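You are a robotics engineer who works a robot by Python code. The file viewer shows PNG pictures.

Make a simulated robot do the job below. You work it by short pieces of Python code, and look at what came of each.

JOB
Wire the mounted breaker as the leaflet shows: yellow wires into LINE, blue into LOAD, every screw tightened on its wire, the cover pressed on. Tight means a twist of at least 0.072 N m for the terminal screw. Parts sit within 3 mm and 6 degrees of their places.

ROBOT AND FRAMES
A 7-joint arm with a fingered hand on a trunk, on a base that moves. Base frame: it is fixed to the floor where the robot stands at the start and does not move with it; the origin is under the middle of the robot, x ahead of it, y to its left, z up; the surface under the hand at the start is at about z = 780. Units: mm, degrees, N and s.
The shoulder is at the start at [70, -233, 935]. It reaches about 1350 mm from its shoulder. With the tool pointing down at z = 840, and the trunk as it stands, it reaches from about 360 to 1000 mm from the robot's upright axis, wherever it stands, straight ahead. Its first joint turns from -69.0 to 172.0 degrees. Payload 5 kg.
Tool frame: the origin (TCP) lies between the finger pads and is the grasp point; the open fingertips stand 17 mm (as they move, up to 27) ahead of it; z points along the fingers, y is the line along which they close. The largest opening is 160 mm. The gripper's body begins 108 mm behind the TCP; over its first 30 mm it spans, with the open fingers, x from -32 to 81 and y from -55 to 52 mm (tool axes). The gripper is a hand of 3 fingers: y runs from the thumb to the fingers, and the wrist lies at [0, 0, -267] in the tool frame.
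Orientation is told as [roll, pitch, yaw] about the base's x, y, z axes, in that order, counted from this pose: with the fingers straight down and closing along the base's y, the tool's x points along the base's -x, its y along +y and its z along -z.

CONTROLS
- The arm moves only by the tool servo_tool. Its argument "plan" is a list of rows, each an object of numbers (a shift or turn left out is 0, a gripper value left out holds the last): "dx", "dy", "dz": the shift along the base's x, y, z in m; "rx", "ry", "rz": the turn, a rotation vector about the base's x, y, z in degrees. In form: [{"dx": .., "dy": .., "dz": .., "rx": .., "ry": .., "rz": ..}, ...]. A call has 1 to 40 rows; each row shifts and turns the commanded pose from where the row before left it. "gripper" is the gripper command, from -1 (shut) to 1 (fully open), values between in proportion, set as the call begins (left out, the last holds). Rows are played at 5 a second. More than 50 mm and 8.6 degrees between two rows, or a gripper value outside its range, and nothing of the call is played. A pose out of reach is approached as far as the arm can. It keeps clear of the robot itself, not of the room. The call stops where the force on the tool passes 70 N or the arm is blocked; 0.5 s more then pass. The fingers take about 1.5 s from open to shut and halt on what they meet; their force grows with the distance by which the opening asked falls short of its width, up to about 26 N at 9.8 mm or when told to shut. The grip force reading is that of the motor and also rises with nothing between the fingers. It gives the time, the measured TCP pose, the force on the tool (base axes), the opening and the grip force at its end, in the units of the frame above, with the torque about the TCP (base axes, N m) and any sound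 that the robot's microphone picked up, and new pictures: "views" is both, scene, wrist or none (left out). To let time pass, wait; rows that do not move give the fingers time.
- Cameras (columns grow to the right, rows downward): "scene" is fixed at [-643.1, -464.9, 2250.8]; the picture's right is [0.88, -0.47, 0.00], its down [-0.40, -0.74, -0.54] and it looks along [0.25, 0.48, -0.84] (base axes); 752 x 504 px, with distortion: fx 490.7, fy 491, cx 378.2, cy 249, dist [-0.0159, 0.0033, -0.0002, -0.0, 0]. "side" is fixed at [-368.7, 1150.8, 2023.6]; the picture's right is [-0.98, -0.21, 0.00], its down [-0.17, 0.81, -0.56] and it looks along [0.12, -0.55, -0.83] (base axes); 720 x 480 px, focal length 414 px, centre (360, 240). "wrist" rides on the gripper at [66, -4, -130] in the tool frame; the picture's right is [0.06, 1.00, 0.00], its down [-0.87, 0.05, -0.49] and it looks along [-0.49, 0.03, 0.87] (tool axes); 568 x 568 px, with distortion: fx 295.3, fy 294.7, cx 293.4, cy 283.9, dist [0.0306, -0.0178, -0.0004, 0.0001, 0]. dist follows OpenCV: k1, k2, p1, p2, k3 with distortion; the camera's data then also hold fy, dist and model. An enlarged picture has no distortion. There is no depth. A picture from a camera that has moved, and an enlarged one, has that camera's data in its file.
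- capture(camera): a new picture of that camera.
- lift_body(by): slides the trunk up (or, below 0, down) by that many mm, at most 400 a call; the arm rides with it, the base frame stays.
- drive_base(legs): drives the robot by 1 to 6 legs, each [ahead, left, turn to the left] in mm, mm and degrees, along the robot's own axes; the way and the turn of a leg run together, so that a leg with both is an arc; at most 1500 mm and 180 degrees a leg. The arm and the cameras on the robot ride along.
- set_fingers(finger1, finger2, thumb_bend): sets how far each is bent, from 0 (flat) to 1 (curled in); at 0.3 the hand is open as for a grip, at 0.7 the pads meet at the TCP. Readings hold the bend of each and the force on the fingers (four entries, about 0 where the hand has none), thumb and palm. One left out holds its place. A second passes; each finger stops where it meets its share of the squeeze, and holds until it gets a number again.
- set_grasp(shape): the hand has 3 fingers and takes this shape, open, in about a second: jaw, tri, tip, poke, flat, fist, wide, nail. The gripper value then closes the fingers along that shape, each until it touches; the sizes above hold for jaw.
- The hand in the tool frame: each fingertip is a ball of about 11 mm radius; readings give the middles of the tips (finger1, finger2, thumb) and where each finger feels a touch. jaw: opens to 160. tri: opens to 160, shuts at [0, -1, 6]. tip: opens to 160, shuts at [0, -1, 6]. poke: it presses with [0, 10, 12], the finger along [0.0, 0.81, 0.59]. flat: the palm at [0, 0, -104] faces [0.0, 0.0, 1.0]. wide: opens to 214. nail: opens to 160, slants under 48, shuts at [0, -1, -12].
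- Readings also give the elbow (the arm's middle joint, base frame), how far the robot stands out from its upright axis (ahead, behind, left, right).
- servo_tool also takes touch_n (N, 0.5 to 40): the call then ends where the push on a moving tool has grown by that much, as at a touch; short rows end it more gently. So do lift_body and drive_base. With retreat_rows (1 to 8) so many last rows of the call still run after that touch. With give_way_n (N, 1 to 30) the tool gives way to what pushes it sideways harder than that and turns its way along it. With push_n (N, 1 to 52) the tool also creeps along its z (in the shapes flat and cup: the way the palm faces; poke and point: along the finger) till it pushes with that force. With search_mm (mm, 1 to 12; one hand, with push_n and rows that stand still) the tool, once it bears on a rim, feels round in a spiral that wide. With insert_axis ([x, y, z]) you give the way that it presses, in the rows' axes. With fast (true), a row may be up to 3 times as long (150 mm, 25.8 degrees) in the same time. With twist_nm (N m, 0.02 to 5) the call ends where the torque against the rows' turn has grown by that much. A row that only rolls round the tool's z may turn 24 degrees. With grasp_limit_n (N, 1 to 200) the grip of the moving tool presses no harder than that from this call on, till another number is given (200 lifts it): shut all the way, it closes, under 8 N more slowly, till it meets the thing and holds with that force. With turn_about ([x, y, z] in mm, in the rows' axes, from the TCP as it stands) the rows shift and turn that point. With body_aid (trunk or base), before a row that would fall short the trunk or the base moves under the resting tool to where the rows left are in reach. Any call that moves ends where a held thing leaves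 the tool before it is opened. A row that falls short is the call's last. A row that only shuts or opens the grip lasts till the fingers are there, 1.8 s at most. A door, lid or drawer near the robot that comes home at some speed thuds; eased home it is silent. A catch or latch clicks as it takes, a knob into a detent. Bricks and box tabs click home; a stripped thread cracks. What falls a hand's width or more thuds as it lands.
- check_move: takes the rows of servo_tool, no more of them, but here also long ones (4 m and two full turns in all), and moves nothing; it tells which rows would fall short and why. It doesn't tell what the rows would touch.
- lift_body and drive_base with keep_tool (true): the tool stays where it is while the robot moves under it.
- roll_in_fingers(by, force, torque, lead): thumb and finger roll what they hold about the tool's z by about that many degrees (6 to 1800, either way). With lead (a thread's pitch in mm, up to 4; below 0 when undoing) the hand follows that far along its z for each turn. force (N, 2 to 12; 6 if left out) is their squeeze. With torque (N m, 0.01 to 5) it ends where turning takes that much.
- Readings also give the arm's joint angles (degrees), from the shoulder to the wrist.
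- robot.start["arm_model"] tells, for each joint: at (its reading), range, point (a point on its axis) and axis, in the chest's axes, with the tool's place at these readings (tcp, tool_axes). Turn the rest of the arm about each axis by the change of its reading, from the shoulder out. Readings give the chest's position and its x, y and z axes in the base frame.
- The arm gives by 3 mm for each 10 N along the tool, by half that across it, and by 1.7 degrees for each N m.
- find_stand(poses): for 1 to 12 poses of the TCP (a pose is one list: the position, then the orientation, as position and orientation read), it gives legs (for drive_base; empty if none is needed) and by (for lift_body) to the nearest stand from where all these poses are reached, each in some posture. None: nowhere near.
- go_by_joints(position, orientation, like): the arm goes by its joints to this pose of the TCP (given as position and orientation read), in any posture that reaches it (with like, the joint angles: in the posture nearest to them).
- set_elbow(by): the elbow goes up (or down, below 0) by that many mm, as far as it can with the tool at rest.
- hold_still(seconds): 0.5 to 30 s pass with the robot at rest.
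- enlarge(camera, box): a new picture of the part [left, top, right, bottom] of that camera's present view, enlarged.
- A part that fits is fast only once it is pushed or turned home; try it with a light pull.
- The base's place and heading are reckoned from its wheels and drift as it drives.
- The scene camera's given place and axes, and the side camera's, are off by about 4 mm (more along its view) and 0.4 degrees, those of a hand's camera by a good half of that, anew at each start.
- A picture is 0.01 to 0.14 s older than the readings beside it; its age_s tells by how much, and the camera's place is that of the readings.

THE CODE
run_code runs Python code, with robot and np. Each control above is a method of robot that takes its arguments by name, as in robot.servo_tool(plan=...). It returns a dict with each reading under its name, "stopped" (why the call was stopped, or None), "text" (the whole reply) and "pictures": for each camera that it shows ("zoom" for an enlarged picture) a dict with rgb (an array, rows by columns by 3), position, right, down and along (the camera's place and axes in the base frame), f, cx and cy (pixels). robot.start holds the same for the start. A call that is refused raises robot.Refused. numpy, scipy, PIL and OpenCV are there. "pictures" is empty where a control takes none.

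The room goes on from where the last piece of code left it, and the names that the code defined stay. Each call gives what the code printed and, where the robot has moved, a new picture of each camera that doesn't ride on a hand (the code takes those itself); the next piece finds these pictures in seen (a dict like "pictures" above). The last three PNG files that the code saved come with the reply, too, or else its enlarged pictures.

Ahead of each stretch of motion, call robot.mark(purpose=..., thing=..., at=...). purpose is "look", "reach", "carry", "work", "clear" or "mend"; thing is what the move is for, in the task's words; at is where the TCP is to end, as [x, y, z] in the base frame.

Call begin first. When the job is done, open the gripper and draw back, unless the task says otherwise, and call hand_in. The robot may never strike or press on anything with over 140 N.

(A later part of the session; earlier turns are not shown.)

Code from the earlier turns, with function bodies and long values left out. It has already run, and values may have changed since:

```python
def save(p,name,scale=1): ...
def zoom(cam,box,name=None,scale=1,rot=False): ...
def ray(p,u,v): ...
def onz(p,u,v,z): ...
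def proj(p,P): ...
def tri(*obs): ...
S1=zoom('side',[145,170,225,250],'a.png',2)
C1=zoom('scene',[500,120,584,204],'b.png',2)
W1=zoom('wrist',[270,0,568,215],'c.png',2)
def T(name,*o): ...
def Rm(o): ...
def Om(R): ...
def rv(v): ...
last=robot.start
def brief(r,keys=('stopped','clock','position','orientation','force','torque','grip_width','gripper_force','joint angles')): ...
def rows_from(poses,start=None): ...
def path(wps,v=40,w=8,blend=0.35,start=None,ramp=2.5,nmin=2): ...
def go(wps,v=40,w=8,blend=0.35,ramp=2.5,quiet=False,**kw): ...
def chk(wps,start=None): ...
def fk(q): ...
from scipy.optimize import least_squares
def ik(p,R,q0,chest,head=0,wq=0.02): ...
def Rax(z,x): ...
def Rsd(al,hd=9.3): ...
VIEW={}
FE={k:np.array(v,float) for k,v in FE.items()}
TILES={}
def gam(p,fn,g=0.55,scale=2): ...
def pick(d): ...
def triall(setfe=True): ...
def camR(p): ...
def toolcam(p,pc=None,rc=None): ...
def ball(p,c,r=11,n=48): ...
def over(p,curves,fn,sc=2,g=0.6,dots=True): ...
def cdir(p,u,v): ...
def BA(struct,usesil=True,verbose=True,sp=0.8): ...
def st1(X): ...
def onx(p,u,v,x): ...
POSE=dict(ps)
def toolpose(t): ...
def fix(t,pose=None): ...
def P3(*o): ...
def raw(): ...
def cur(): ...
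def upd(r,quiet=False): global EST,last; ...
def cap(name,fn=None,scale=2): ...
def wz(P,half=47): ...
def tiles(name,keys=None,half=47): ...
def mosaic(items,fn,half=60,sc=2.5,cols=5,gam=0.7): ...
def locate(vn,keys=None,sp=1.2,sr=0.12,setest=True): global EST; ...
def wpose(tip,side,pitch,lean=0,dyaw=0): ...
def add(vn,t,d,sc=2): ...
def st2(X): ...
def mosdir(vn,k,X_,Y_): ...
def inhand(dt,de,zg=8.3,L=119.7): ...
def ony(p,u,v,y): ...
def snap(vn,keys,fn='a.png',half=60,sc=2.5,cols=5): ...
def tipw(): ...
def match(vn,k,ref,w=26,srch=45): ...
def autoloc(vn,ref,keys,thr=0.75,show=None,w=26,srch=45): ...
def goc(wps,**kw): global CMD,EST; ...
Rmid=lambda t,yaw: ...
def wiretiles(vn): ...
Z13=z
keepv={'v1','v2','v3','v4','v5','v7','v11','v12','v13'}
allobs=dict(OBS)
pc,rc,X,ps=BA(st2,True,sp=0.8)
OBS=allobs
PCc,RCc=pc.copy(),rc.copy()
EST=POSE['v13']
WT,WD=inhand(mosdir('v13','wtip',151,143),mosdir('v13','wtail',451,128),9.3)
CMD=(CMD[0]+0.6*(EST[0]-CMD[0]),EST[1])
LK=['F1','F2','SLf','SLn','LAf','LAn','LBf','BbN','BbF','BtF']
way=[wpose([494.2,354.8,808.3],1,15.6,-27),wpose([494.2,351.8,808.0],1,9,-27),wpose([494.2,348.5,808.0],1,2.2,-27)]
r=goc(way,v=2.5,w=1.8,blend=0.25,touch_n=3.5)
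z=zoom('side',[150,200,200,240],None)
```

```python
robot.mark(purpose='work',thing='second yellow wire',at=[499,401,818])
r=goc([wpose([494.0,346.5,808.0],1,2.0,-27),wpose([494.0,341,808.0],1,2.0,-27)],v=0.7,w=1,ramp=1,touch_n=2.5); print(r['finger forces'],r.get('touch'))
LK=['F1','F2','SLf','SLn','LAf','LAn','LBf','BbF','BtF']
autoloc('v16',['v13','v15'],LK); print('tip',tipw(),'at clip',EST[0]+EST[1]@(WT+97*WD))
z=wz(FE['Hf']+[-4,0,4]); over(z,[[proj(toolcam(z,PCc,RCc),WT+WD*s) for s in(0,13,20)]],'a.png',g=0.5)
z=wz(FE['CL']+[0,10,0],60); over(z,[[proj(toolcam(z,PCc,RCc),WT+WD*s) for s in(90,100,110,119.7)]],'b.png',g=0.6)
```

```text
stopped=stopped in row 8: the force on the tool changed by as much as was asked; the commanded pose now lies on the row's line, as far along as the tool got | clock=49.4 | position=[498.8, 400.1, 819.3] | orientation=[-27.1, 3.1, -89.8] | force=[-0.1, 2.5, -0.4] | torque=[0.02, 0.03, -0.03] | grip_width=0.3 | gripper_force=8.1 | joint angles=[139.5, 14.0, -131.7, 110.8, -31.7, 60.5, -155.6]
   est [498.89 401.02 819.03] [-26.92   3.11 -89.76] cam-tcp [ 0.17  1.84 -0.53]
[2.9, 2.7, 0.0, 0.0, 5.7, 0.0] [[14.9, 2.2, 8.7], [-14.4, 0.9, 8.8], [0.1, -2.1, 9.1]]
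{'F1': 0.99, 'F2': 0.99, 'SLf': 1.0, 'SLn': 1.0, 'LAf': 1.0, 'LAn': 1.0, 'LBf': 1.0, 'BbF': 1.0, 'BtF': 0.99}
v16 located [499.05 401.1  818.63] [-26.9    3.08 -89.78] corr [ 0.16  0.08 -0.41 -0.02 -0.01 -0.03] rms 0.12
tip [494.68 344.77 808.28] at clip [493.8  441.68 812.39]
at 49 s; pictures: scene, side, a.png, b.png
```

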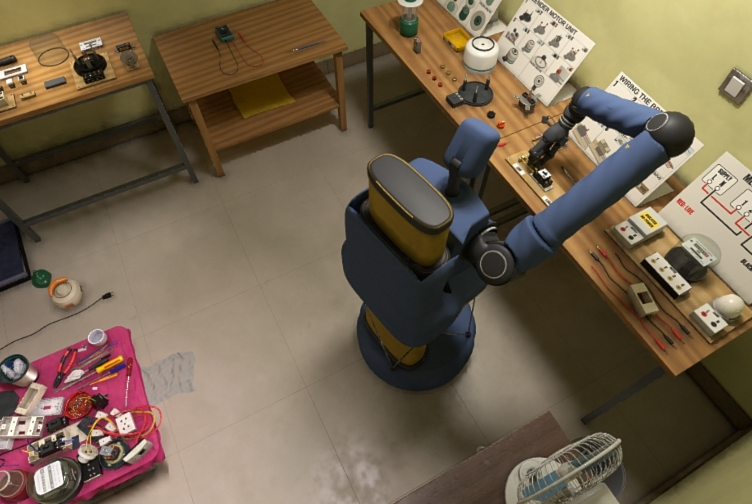

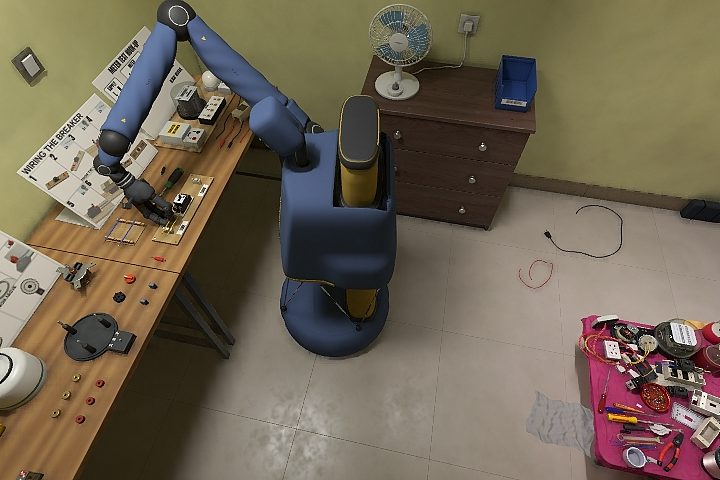

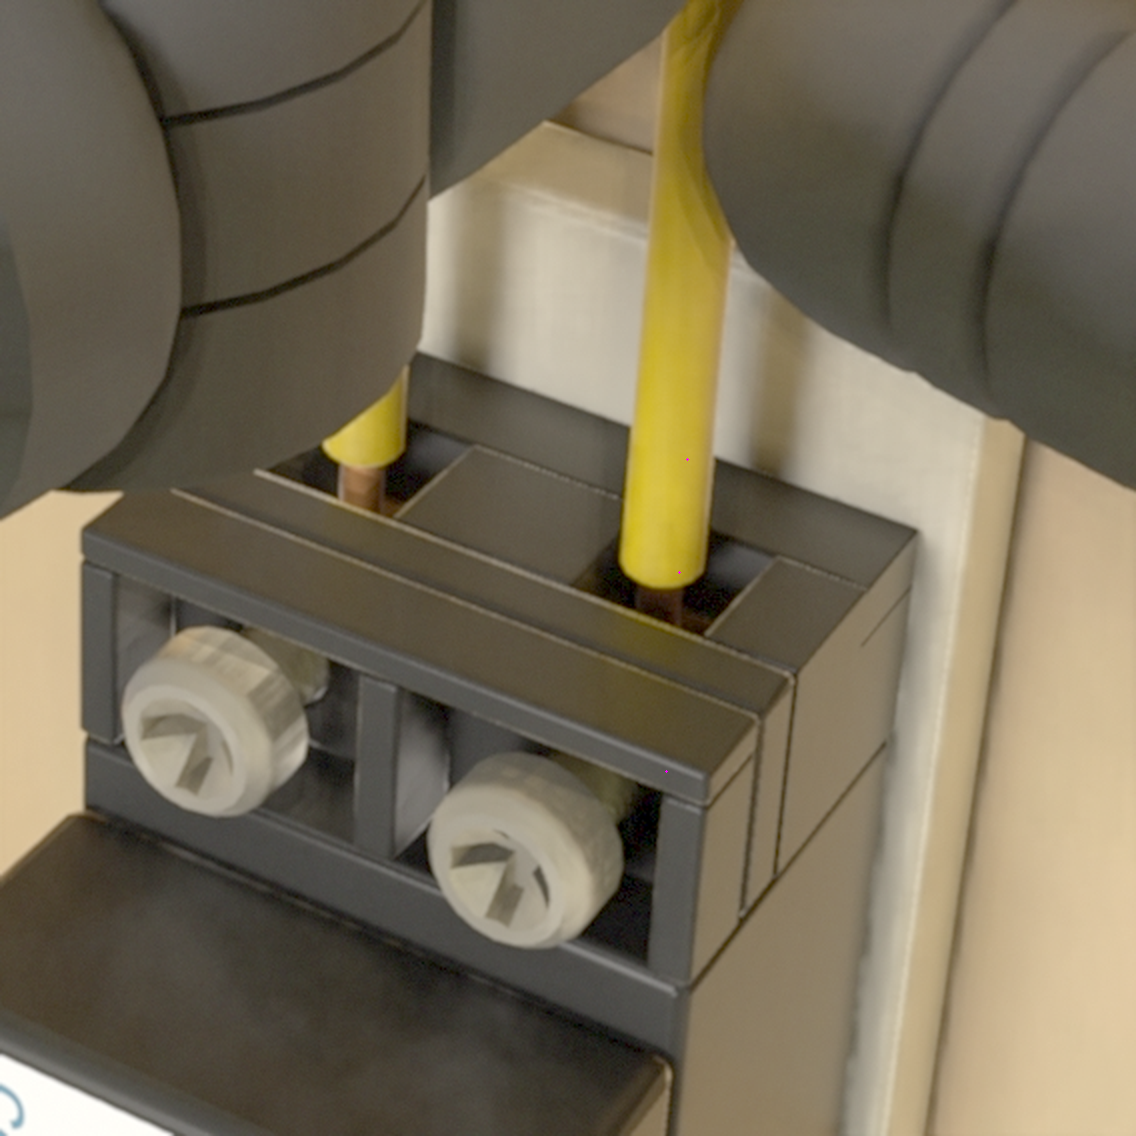

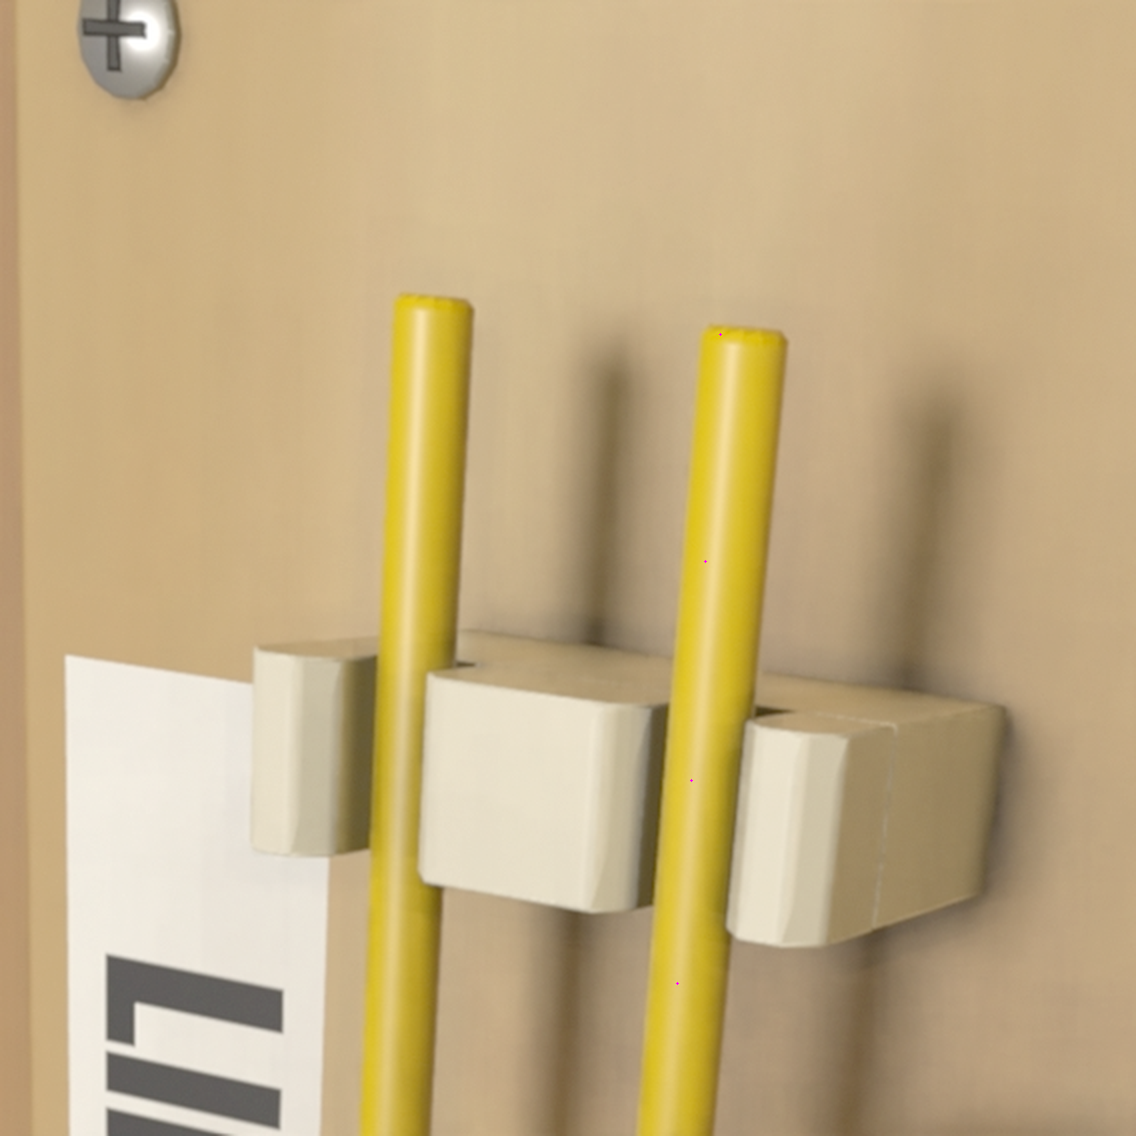

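```python
P0,Rr=EST; u=-Rr[:,2]
robot.mark(purpose='clear',thing='second yellow wire',at=[round(float(v)) for v in P0+u*40])
rows=[{}]+[dict(dx=float(u[0]*s/1000),dy=float(u[1]*s/1000),dz=float(u[2]*s/1000)) for s in(2,5,9,12,12)]
r=upd(robot.servo_tool(plan=rows,gripper=-0.9)); print(r['finger forces'])
autoloc('v17',['v13','v15'],LK)
z=wz(FE['Hf']+[-8,0,4]); gam(z,'a.png',0.5)
z=wz(FE['CL']+[0,10,0],60); gam(z,'b.png',0.6); Z17=z
z=zoom('side',[150,200,200,240],None); gam(z,'c.png',0.6,2)
```

```text
stopped=None | clock=51.7 | position=[516.8, 400.1, 853.2] | orientation=[-27.1, 3.0, -89.8] | force=[-0.6, -0.6, -0.9] | torque=[-0.06, -0.01, -0.02] | grip_width=7.3 | gripper_force=0.0 | joint angles=[141.6, 13.6, -132.5, 107.7, -32.7, 64.9, -157.6]
   est [516.26 400.22 853.62] [-27.03   3.04 -89.69] cam-tcp [-1.09  0.24  0.84]
[0.0, 0.0, 0.0, 0.0, 0.0, 0.0]
{'F1': 0.98, 'F2': 0.99, 'SLf': 0.98, 'SLn': 0.36, 'LAf': 1.0, 'LAn': 0.92, 'LBf': 0.95, 'BbF': 0.87, 'BtF': 0.93}
v17 located [516.97 399.99 852.88] [-27.01   2.98 -89.82] corr [ 0.72 -0.23 -0.74 -0.06 -0.02 -0.13] rms 0.59
at 52 s; pictures: scene, side, a.png, b.png, c.png
```

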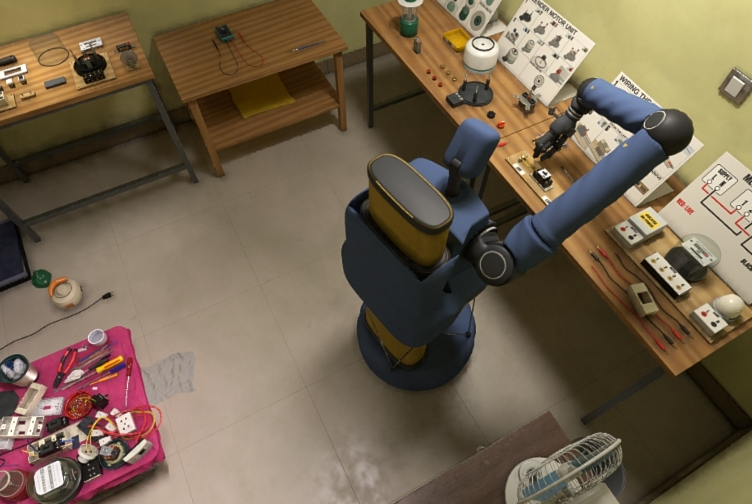

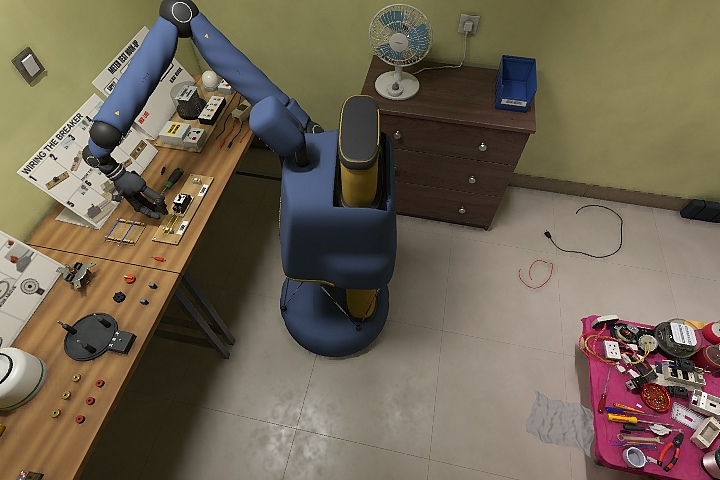

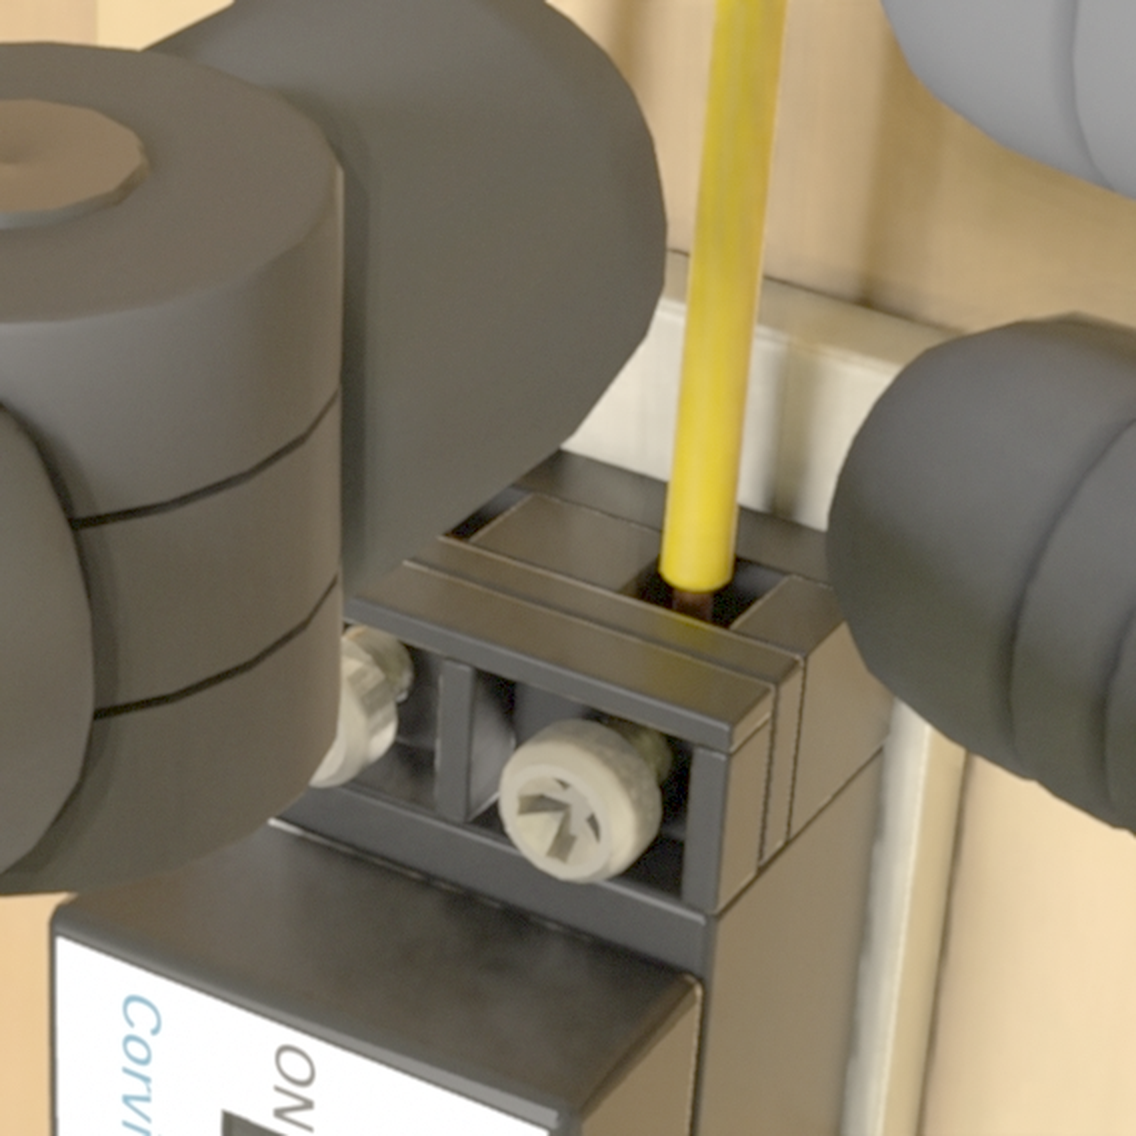

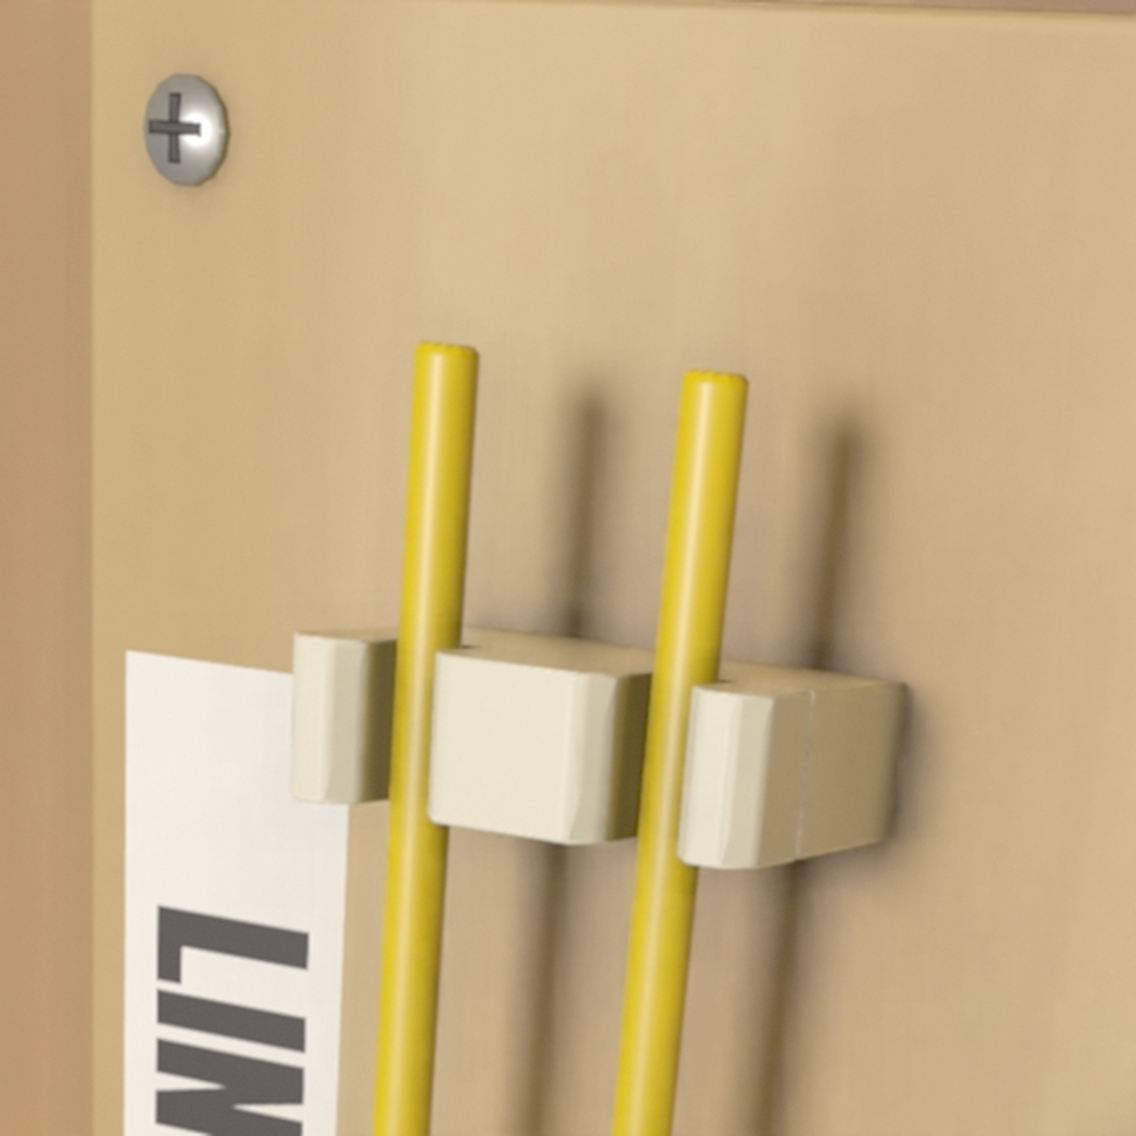

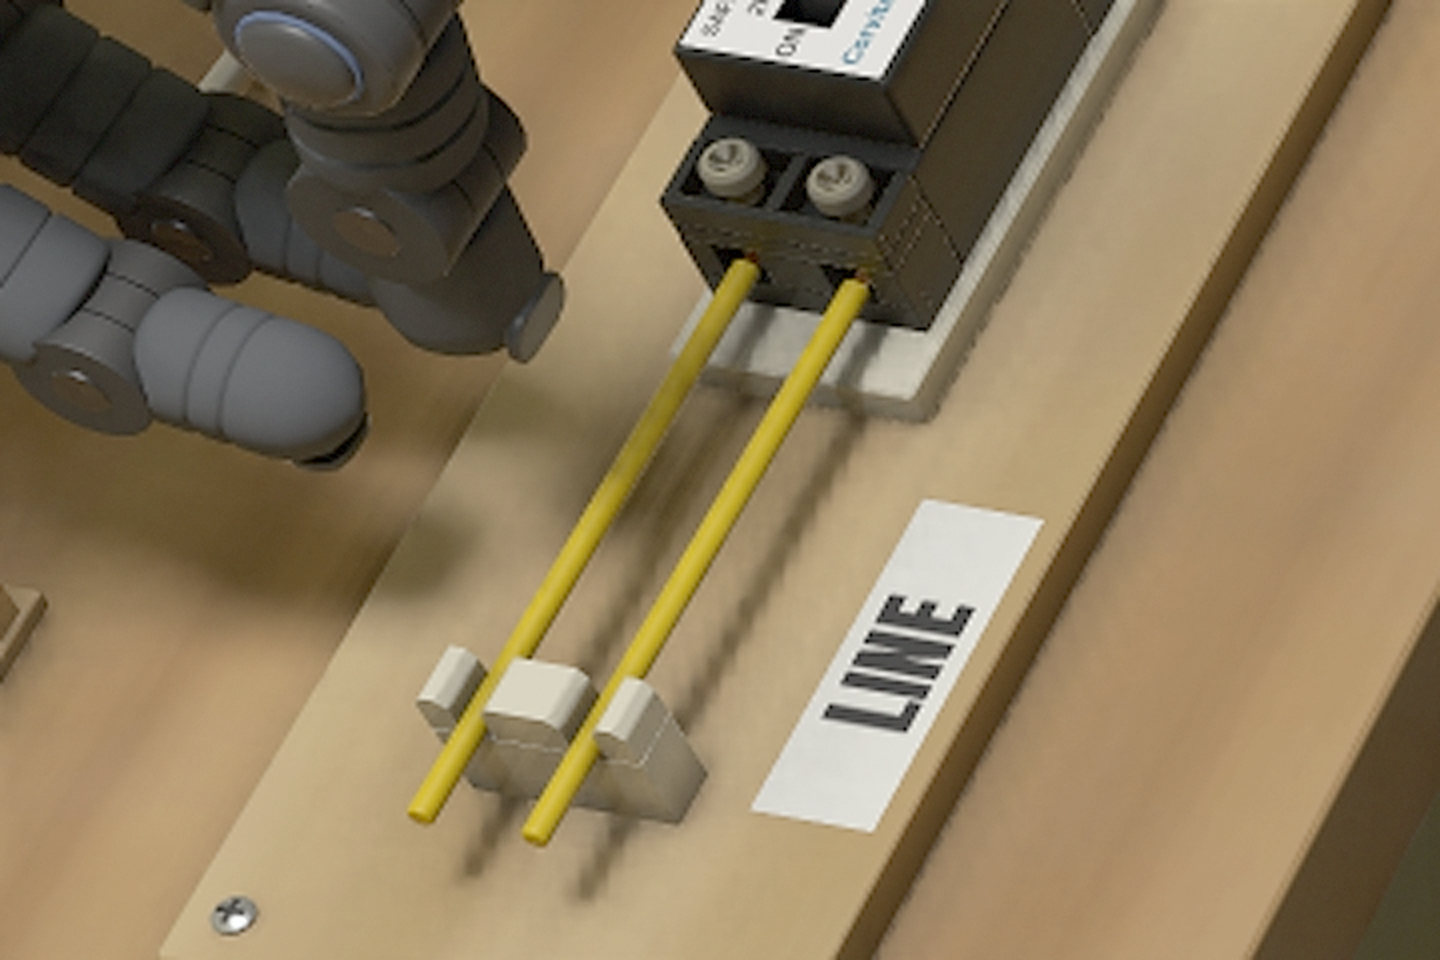

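```python
q=fix(Z17,EST); print('tails',onz(q,446/2,345/2,808.6),onz(q,715/2,373/2,808.6))
CAL={}
def calfix(name,p,d):
    def mk(x):
        q=dict(p);q['position']=p['position']+x[:3];M=rv(x[3:])
        for k in('right','down','along'): q[k]=M@p[k]
        return q
    def f(x):
        q=mk(x);return np.r_[x[:3]/5,x[3:]/0.5,np.concatenate([(proj(q,FE[k])-(np.array(uv)-.5)/2)/0.7 for k,uv in d.items()])]
    s=least_squares(f,np.zeros(6),loss='soft_l1');CAL[name]=s.x;print(name,s.x,np.abs(s.fun[6:]*.7).round(1))
def ffix(name,p):
    x=CAL[name];q=dict(p);q['position']=p['position']+x[:3];M=rv(x[3:])
    for k in('right','down','along'): q[k]=M@p[k]
    return q
calfix('side',S1,{'F1':(357,818),'F2':(610,862),'SLf':(604,440),'SLn':(659,450),'y1t':(22,928),'y1e':(220,609),'b1e':(131,595),'y2e':(42,579),'LAf':(580,384),'LAn':(682,399),'LBf':(633,291)})
calfix('scene',C1,{'F1':(546,377),'F2':(346,462),'SLf':(732,595),'SLn':(686,615),'y1t':(617,179),'y1e':(838,404),'b1e':(909,374),'y2e':(980,343),'b1t':(687,149),'y2t':(756,120),'b2e':(1050,313),'LAf':(783,581),'LBf':(862,661),'LAn':(703,620)})
S2=ffix('side',zoom('side',[130,155,220,215],'a.png',2))
C2=ffix('scene',zoom('scene',[540,155,624,215],'b.png',2))
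save(cap('_'),'c.png',1.5)
```

```text
tails [475.69 464.86 808.6 ] [494.16 464.74 808.6 ]
side [-1.23  0.26  2.44  0.08  0.16  0.01] [0.2 1.1 0.1 0.  0.1 0.2 0.4 0.8 0.2 0.9 0.3 0.6 0.4 0.1 0.1 0.1 0.5 0.4 0.4 0.5 0.7 0.7]
scene [  3.62 -11.94  -1.19  -0.12   0.25   0.21] [0.  0.5 0.5 0.1 0.8 0.4 1.5 0.3 0.4 0.4 0.1 1.1 0.3 0.3 0.3 0.2 0.2 0.4 0.4 0.1 0.3 0.1 0.9 0.4 1.3 0.2 0.8 0.4]
at 52 s; pictures: a.png, b.png, c.png
```

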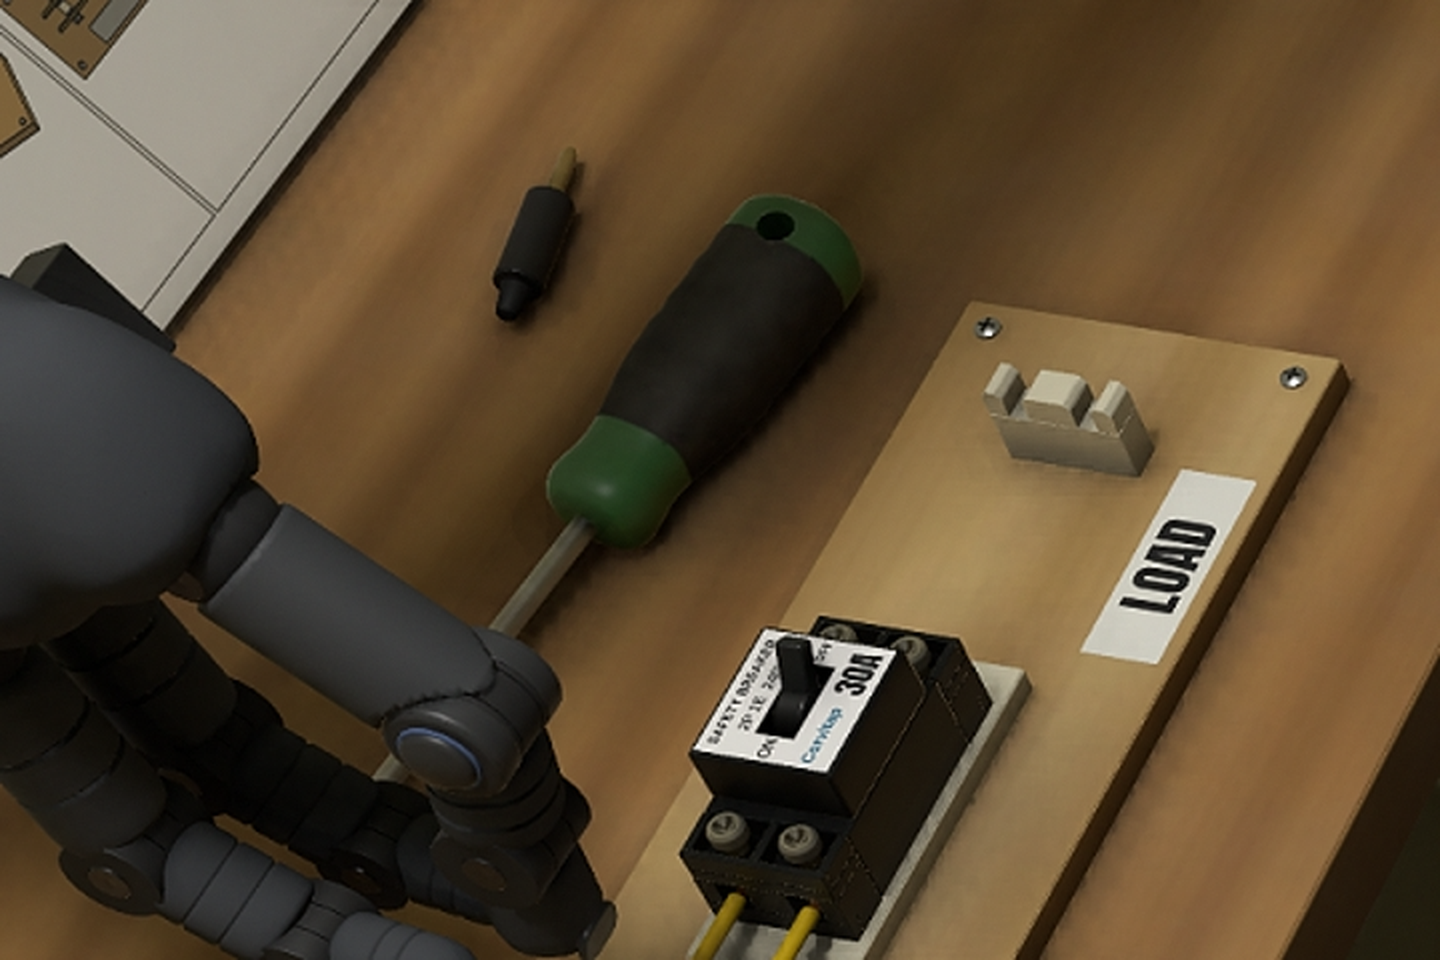

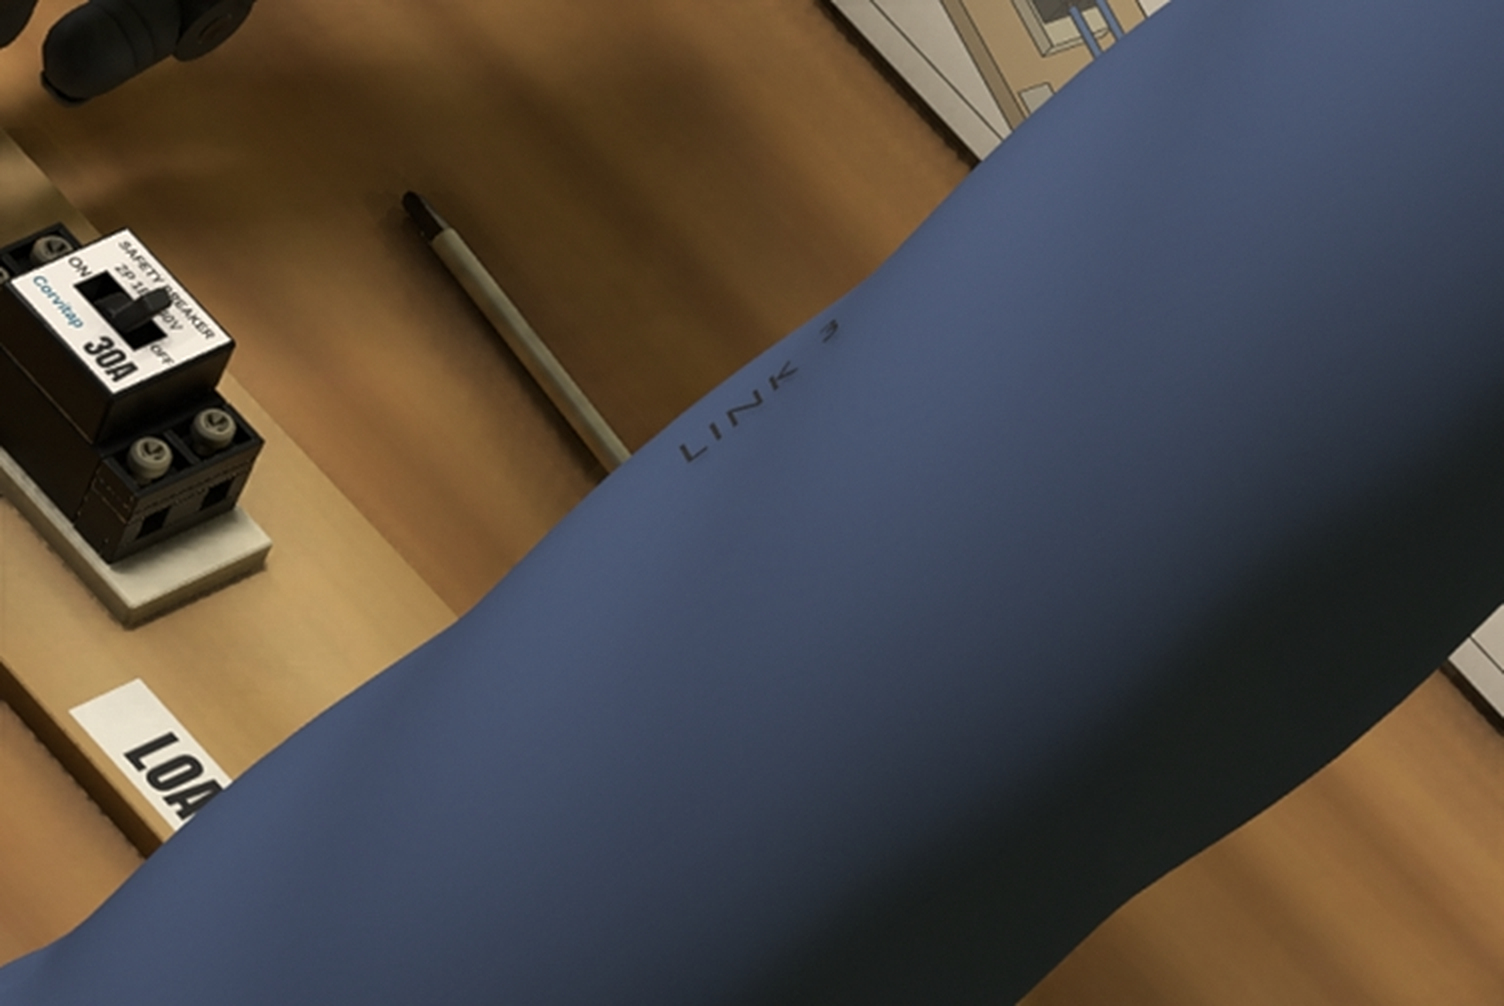

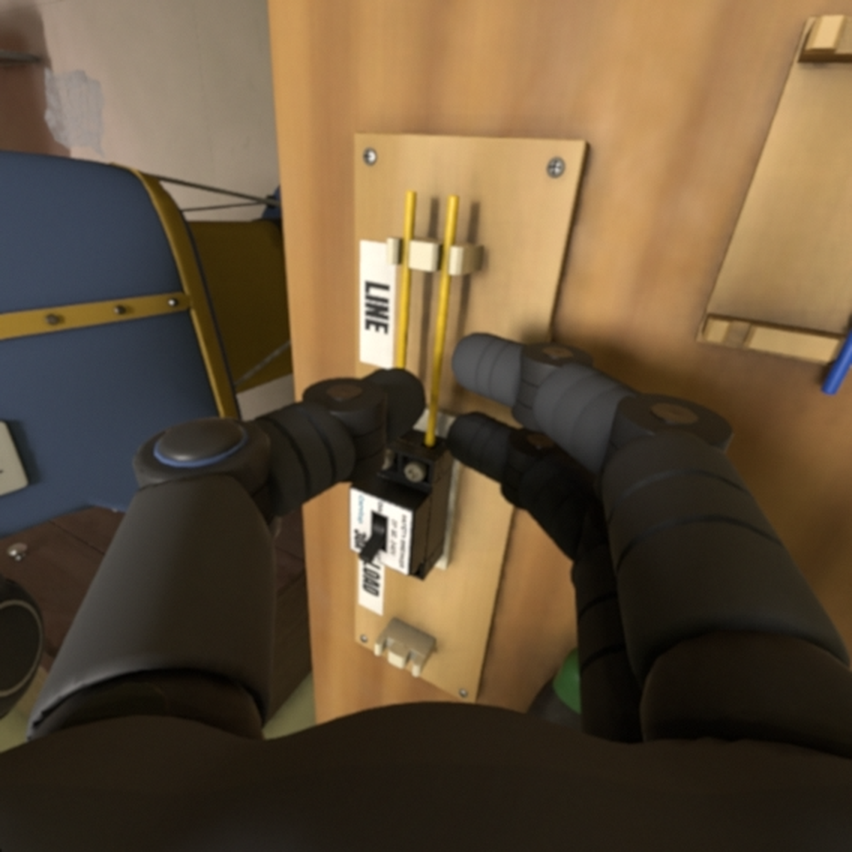

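```python
W1['tcp']=(np.array(robot.start['position'],float),Rm(robot.start['orientation'])); VIEW['v0']=W1
add('v0',W1,{'F1':(1049,285),'SLf':(758,93),'y1e':(798,530),'b1e':(767,622),'y2e':(741,708),'b2e':(715,789),'y1t':(1125,550),'LAf':(737,113),'LBf':(602,104)})
keep=EST; locate('v0',sp=4,sr=0.3,setest=False); W1f=fix(W1,POSE['v0']); C1f=ffix('scene',C1); S1f=ffix('side',S1)
nk=T('neck',(S2,585,528),(C1f,1146,760),(W1f,322,483))
tp=T('tip',(S1f,315,455),(C1f,986,557),(W1f,583,546))
T('hole',(S2,775,226),(C1f,1319,941),(W1f,74,400))
FE['F3']=T('F3',(S2,987,327),(W1f,97,213)); FE['F4']=onz(S2,1293/2,377/2,792.2); print(FE['F4'])
FE['SDf']=T('SDf',(S2,836,632),(C2,214,422),(W1f,553,77)); FE['SDn']=T('SDn',(S2,908,645),(C2,151,451))
SDt=FE['sdt']; SDu=(SDt-nk)/np.linalg.norm(SDt-nk); print('axis',SDu,np.linalg.norm(SDt-nk),np.degrees(np.arcsin(SDu[2])),np.degrees(np.arctan2(SDu[0],SDu[1])))
def prof(p,u,v):
    o,d=ray(p,u/2,v/2);n=np.cross(d,SDu);n/=np.linalg.norm(n);r=(o-SDt)@n
    s=np.linalg.solve(np.array([d,-SDu,-n]).T,SDt-o);return round(-s[1],1),round(r,1)
for u,v in[(91,357),(70,467),(170,378),(150,491),(220,398),(200,498),(266,421),(246,501),(305,427),(285,514),(31,405),(322,483),(547,538)]: print((u,v),prof(W1f,u,v))
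print('plug',T('plug a',(S2,508,315),(W1f,120,638)),T('plug b',(S2,550,195),(W1f,15,652)))
sc=ffix('scene',robot.start['pictures']['scene']);sd=ffix('side',robot.start['pictures']['side'])
```

```text
v0 located [ 674.99  167.9  1110.31] [ 0.53  0.58 -0.19] corr [ 1.61 -1.86 -1.33  0.46  0.46 -0.09] rms 0.23
neck [594.46 249.15 792.64] [0.9, 2.14, 1.98]
tip [610.17 347.74 785.29] [0.28, 0.27, 0.4]
hole [578.21 160.08 811.38] [0.57, 0.26, 0.38]
F3 [526.44 164.82 791.62] [0.46, 0.46]
[444.18 165.6  792.2 ]
SDf [494.22 290.93 825.97] [0.51, 0.61, 0.24]
SDn [476.05 291.01 826.03] [0.32, 0.32]
axis [ 0.17  0.98 -0.12] 100.65339032046055 -6.787565223430149 9.85059824910303
(91, 357) (np.float64(189.3), np.float64(-14.2))
(70, 467) (np.float64(189.0), np.float64(17.4))
(170, 378) (np.float64(162.5), np.float64(-14.9))
(150, 491) (np.float64(160.3), np.float64(18.0))
(220, 398) (np.float64(144.5), np.float64(-13.6))
(200, 498) (np.float64(142.6), np.float64(16.0))
(266, 421) (np.float64(127.1), np.float64(-11.1))
(246, 501) (np.float64(126.4), np.float64(13.2))
(305, 427) (np.float64(113.4), np.float64(-12.6))
(285, 514) (np.float64(111.4), np.float64(13.8))
(31, 405) (np.float64(205.5), np.float64(3.2))
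(322, 483) (np.float64(101.6), np.float64(1.7))
(547, 538) (np.float64(13.1), np.float64(-1.1))
plug a [650.88 181.35 785.4 ] [0.5, 0.5]
plug b [657.99 142.24 787.5 ] [0.72, 0.72]
plug [650.88 181.35 785.4 ] [657.99 142.24 787.5 ]
at 52 s; pictures: none, as the robot has not moved
```

```python
ch=np.array(last['chest position']);q0=np.array(last['joint angles']);print(q0)
hd=9.6; H=np.array([np.sin(np.radians(hd)),np.cos(np.radians(hd)),0]); N=np.cross(H,[0,0,1.])
def sdpose(tip,inc,beta,s=177,az=0,flip=False):
    """driver inclined by inc, hand tilted by beta from upright (fingers toward the handle's end), both about the tip"""
    h=rv([0,0,az])@H;n=np.cross(h,[0,0,1.])
    u=h*np.cos(np.radians(inc))-np.array([0,0,1.])*np.sin(np.radians(inc))
    R=rv(-n*beta)@Rax([0,0,-1],h if flip else -h)
    return np.array(tip,float)-u*s-R[:,2]*5.5,R
for az in(0,-45,-90,45):
  for chz in(0,150):
    qq=q0.copy();qq[6]=20;print('az',az,'trunk',chz)
    for inc,beta in((5,0),(45,40),(70,60),(90,70),(90,85),(90,0)):
        P,R=sdpose([611,347,782],inc,beta,az=az if inc>5 else 0);qq,e,el=ik(P,R,qq,ch+[0,0,chz],10.4);print('   ',inc,beta,P.round(0),R[:,2],qq.round(0),round(e,1),el.round(0))
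```

```text
[ 141.6   13.6 -132.5  107.7  -32.7   64.9 -157.6]
az 0 trunk 0
    5 0 [582. 173. 803.] [ 0.  0. -1.] [ 142.   36. -129.  125.  -64.   31.   11.] 0.0 [ 372. -541.  359.]
    45 40 [591. 227. 911.] [-0.11 -0.63 -0.77] [ 151.   -8. -147.  104.  -78.   59.  -11.] 0.0 [ 363. -129.  468.]
    70 60 [602. 292. 951.] [-0.14 -0.85 -0.5 ] [ 153.  -22. -147.  102.  -84.   60.  -18.] 71.6 [326.  -2. 444.]
    90 70 [612. 352. 961.] [-0.16 -0.93 -0.34] [ 152.  -23. -147.   99.  -84.   59.  -20.] 127.6 [329.   6. 438.]
    90 85 [612. 352. 959.] [-0.17 -0.98 -0.09] [ 152.  -23. -147.  103.  -84.   53.  -20.] 186.5 [328.   6. 438.]
    90 0 [611. 347. 964.] [ 0.  0. -1.] [ 146.   18. -122.  104.  -66.   49.   11.] 0.0 [ 383. -376.  444.]
az 0 trunk 150
    5 0 [582. 173. 803.] [ 0.  0. -1.] [ 128.   37. -131.  127.  -60.   15.   14.] 0.0 [ 449. -545.  271.]
    45 40 [591. 227. 911.] [-0.11 -0.63 -0.77] [ 137.   -3. -141.  108.  -75.   47.    5.] 0.0 [ 470. -174.  389.]
    70 60 [602. 292. 951.] [-0.14 -0.85 -0.5 ] [ 138.  -22. -147.  100.  -84.   56.   -7.] 42.0 [434.  -7. 363.]
    90 70 [612. 352. 961.] [-0.16 -0.93 -0.34] [ 138.  -23. -147.   97.  -84.   56.   -9.] 102.9 [430.   6. 359.]
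    90 85 [612. 352. 959.] [-0.17 -0.98 -0.09] [ 138.  -23. -147.  101.  -84.   53.   -8.] 167.2 [430.   6. 359.]
    90 0 [611. 347. 964.] [ 0.  0. -1.] [ 135.   20. -121.  112.  -62.   34.   19.] 0.0 [ 460. -396.  369.]
az -45 trunk 0
    5 0 [582. 173. 803.] [ 0.  0. -1.] [ 142.   36. -129.  125.  -64.   31.   11.] 0.0 [ 372. -541.  359.]
    45 40 [512. 277. 911.] [-0.52 -0.37 -0.77] [ 148.   -5. -147.  102.  -79.   84.   24.] 0.1 [ 387. -163.  458.]
    70 60 [566. 315. 951.] [-0.71 -0.5  -0.5 ] [ 145.   -7. -147.   97.  -84.   87.   20.] 117.7 [ 407. -140.  440.]
    90 70 [615. 350. 961.] [-0.77 -0.54 -0.34] [ 142.   -8. -147.   92.  -84.   89.   21.] 184.8 [ 429. -135.  420.]
    90 85 [615. 350. 959.] [-0.81 -0.58 -0.09] [ 132.    4. -147.   88.    8.  115.  121.] 137.2 [ 503. -247.  356.]
    90 0 [611. 347. 964.] [ 0.  0. -1.] [ 155.   12. -136.  106.  -46.   54.   64.] 0.0 [ 321. -324.  495.]
az -45 trunk 150
    5 0 [582. 173. 803.] [ 0.  0. -1.] [ 128.   37. -131.  127.  -60.   15.   14.] 0.0 [ 449. -545.  271.]
    45 40 [512. 277. 911.] [-0.52 -0.37 -0.77] [ 132.    6. -135.  106.  -72.   66.   47.] 0.0 [ 503. -264.  355.]
    70 60 [566. 315. 951.] [-0.71 -0.5  -0.5 ] [ 132.   -8. -147.   94.  -84.   82.   23.] 68.9 [ 500. -130.  346.]
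    90 70 [615. 350. 961.] [-0.77 -0.54 -0.34] [ 130.   -9. -147.   90.  -84.   84.   23.] 139.1 [ 509. -124.  331.]
    90 85 [615. 350. 959.] [-0.81 -0.58 -0.09] [ 128.   -8. -147.   92.  -84.   88.   26.] 200.1 [ 522. -131.  316.]
    90 0 [611. 347. 964.] [ 0.  0. -1.] [ 135.   20. -120.  112.  -62.   34.   63.] 0.0 [ 461. -398.  367.]
az -90 trunk 0
    5 0 [582. 173. 803.] [ 0.  0. -1.] [ 142.   36. -129.  125.  -64.   31.   11.] 0.0 [ 372. -541.  359.]
    45 40 [491. 367. 911.] [-0.63  0.11 -0.77] [ 127.   25. -109.  105.  -67.   71.  107.] 0.0 [ 490. -441.  307.]
    70 60 [556. 356. 951.] [-0.85  0.14 -0.5 ] [ 131.   20. -130.   92.  -45.   98.  108.] 0.0 [ 487. -394.  338.]
    90 70 [616. 346. 961.] [-0.93  0.16 -0.34] [ 124.   22. -130.   83.  -26.  109.  127.] 0.0 [ 521. -412.  280.]
    90 85 [616. 346. 959.] [-0.98  0.17 -0.09] [ 110.   27. -113.   81.  -28.  113.  138.] 0.0 [ 555. -458.  165.]
    90 0 [611. 347. 964.] [ 0.  0. -1.] [ 148.   17. -125.  105.  -62.   50.  103.] 0.0 [ 369. -366.  456.]
az -90 trunk 150
    5 0 [582. 173. 803.] [ 0.  0. -1.] [ 128.   37. -131.  127.  -60.   15.   14.] 0.0 [ 449. -545.  271.]
    45 40 [491. 367. 911.] [-0.63  0.11 -0.77] [ 114.   27. -109.  108.  -63.   57.  108.] 0.0 [ 542. -452.  206.]
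    70 60 [556. 356. 951.] [-0.85  0.14 -0.5 ] [ 119.   20. -127.   93.  -58.   86.   94.] 0.0 [ 548. -393.  244.]
    90 70 [616. 346. 961.] [-0.93  0.16 -0.34] [ 119.   16. -138.   83.  -33.  102.  108.] 0.0 [ 559. -367.  239.]
    90 85 [616. 346. 959.] [-0.98  0.17 -0.09] [ 107.   23. -127.   81.  -24.  109.  126.] 0.0 [ 579. -419.  138.]
    90 0 [611. 347. 964.] [ 0.  0. -1.] [ 138.   19. -125.  112.  -57.   36.  110.] 0.0 [ 444. -382.  391.]
az 45 trunk 0
    5 0 [582. 173. 803.] [ 0.  0. -1.] [ 142.   36. -129.  125.  -64.   31.   11.] 0.0 [ 372. -541.  359.]
    45 40 [681. 248. 911.] [ 0.37 -0.52 -0.77] [ 150.    0. -138.  110.  -74.   28.  -35.] 0.0 [ 371. -209.  474.]
    70 60 [643. 302. 951.] [ 0.5  -0.71 -0.5 ] [ 155.  -18. -139.  109.  -80.   30.  -32.] 0.0 [314. -35. 466.]
    90 70 [608. 351. 961.] [ 0.54 -0.77 -0.34] [ 157.  -23. -135.  110.  -84.   30.  -30.] 25.2 [290.  12. 456.]
    90 85 [608. 351. 959.] [ 0.58 -0.81 -0.09] [ 158.  -23. -135.  116.  -84.   23.  -28.] 81.8 [280.  12. 461.]
    90 0 [611. 347. 964.] [ 0.  0. -1.] [ 146.   18. -122.  104.  -66.   49.  -34.] 0.0 [ 384. -376.  443.]
az 45 trunk 150
    5 0 [582. 173. 803.] [ 0.  0. -1.] [ 128.   37. -131.  127.  -60.   15.   14.] 0.0 [ 449. -545.  271.]
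    45 40 [681. 248. 911.] [ 0.37 -0.52 -0.77] [ 137.   -0. -137.  114.  -73.   17.  -24.] 0.0 [ 468. -206.  395.]
    70 60 [643. 302. 951.] [ 0.5  -0.71 -0.5 ] [ 141.  -20. -139.  112.  -80.   23.  -18.] 0.0 [414. -18. 388.]
    90 70 [608. 351. 961.] [ 0.54 -0.77 -0.34] [ 142.  -23. -135.  113.  -84.   23.  -16.] 39.9 [396.  12. 386.]
    90 85 [608. 351. 959.] [ 0.58 -0.81 -0.09] [ 143.  -23. -136.  116.  -84.   18.  -15.] 104.1 [390.  12. 392.]
    90 0 [611. 347. 964.] [ 0.  0. -1.] [ 135.   20. -120.  112.  -63.   34.  -27.] 0.0 [ 462. -398.  366.]
at 52 s; pictures: none, as the robot has not moved
```

```python
EST=keep; CMD=EST
SDT=np.array([611.0,347.6,782.5]); hd=10.1; H=np.array([np.sin(np.radians(hd)),np.cos(np.radians(hd)),0])
Pg,Rg=sdpose(SDT,4.7,4.7,s=170); print(Pg,Om(Rg))
robot.mark(purpose='reach',thing='screwdriver',at=[round(float(v)) for v in Pg])
way=[([545,360,900],rv([0,10,0])@Rm([0,0,215])),([575,230,900],[0,0,125]),(Pg+[0,0,62],Rg)]
chk(way)
r=goc(way,v=28,w=8.3,gripper=42/80-1); print(r['fingertips'])
p=cap('v18','a.png',2)
FE['sdn']=np.array([594,249.5,790.8]);FE['sdt']=SDT
tiles('v18',['F3','F4','SDf','SDn','LBf','LAf','sdt','sdn','CD'])
mosaic([('v18',k) for k in TILES['v18']],'b.png',half=75,sc=2)
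```

```text
[581.37 181.24 801.91] [ 0.   4.7 79.9]
every row is in reach
fingertips at the last pose, as now bent (base frame): [[565.0, 167.0, 859.0], [570.0, 197.0, 856.0], [597.0, 177.0, 859.0]]
stopped=None | clock=57.2 | position=[581.3, 180.6, 865.2] | orientation=[0.2, 4.3, 79.9] | force=[0.5, -0.4, 0.6] | torque=[-0.02, 0.01, -0.01] | grip_width=41.0 | gripper_force=0.1 | joint angles=[145.4, 32.4, -125.8, 120.7, -70.9, 38.4, 9.0]
   est [580.46 181.04 865.4 ] [ 0.28  4.44 79.69] cam-tcp [-1.68  0.87  0.4 ]
[[15.1, 30.9, 7.4], [-15.2, 31.1, 6.6], [0.3, -32.5, 4.7]]
at 57 s; pictures: scene, side, a.png, b.png
```

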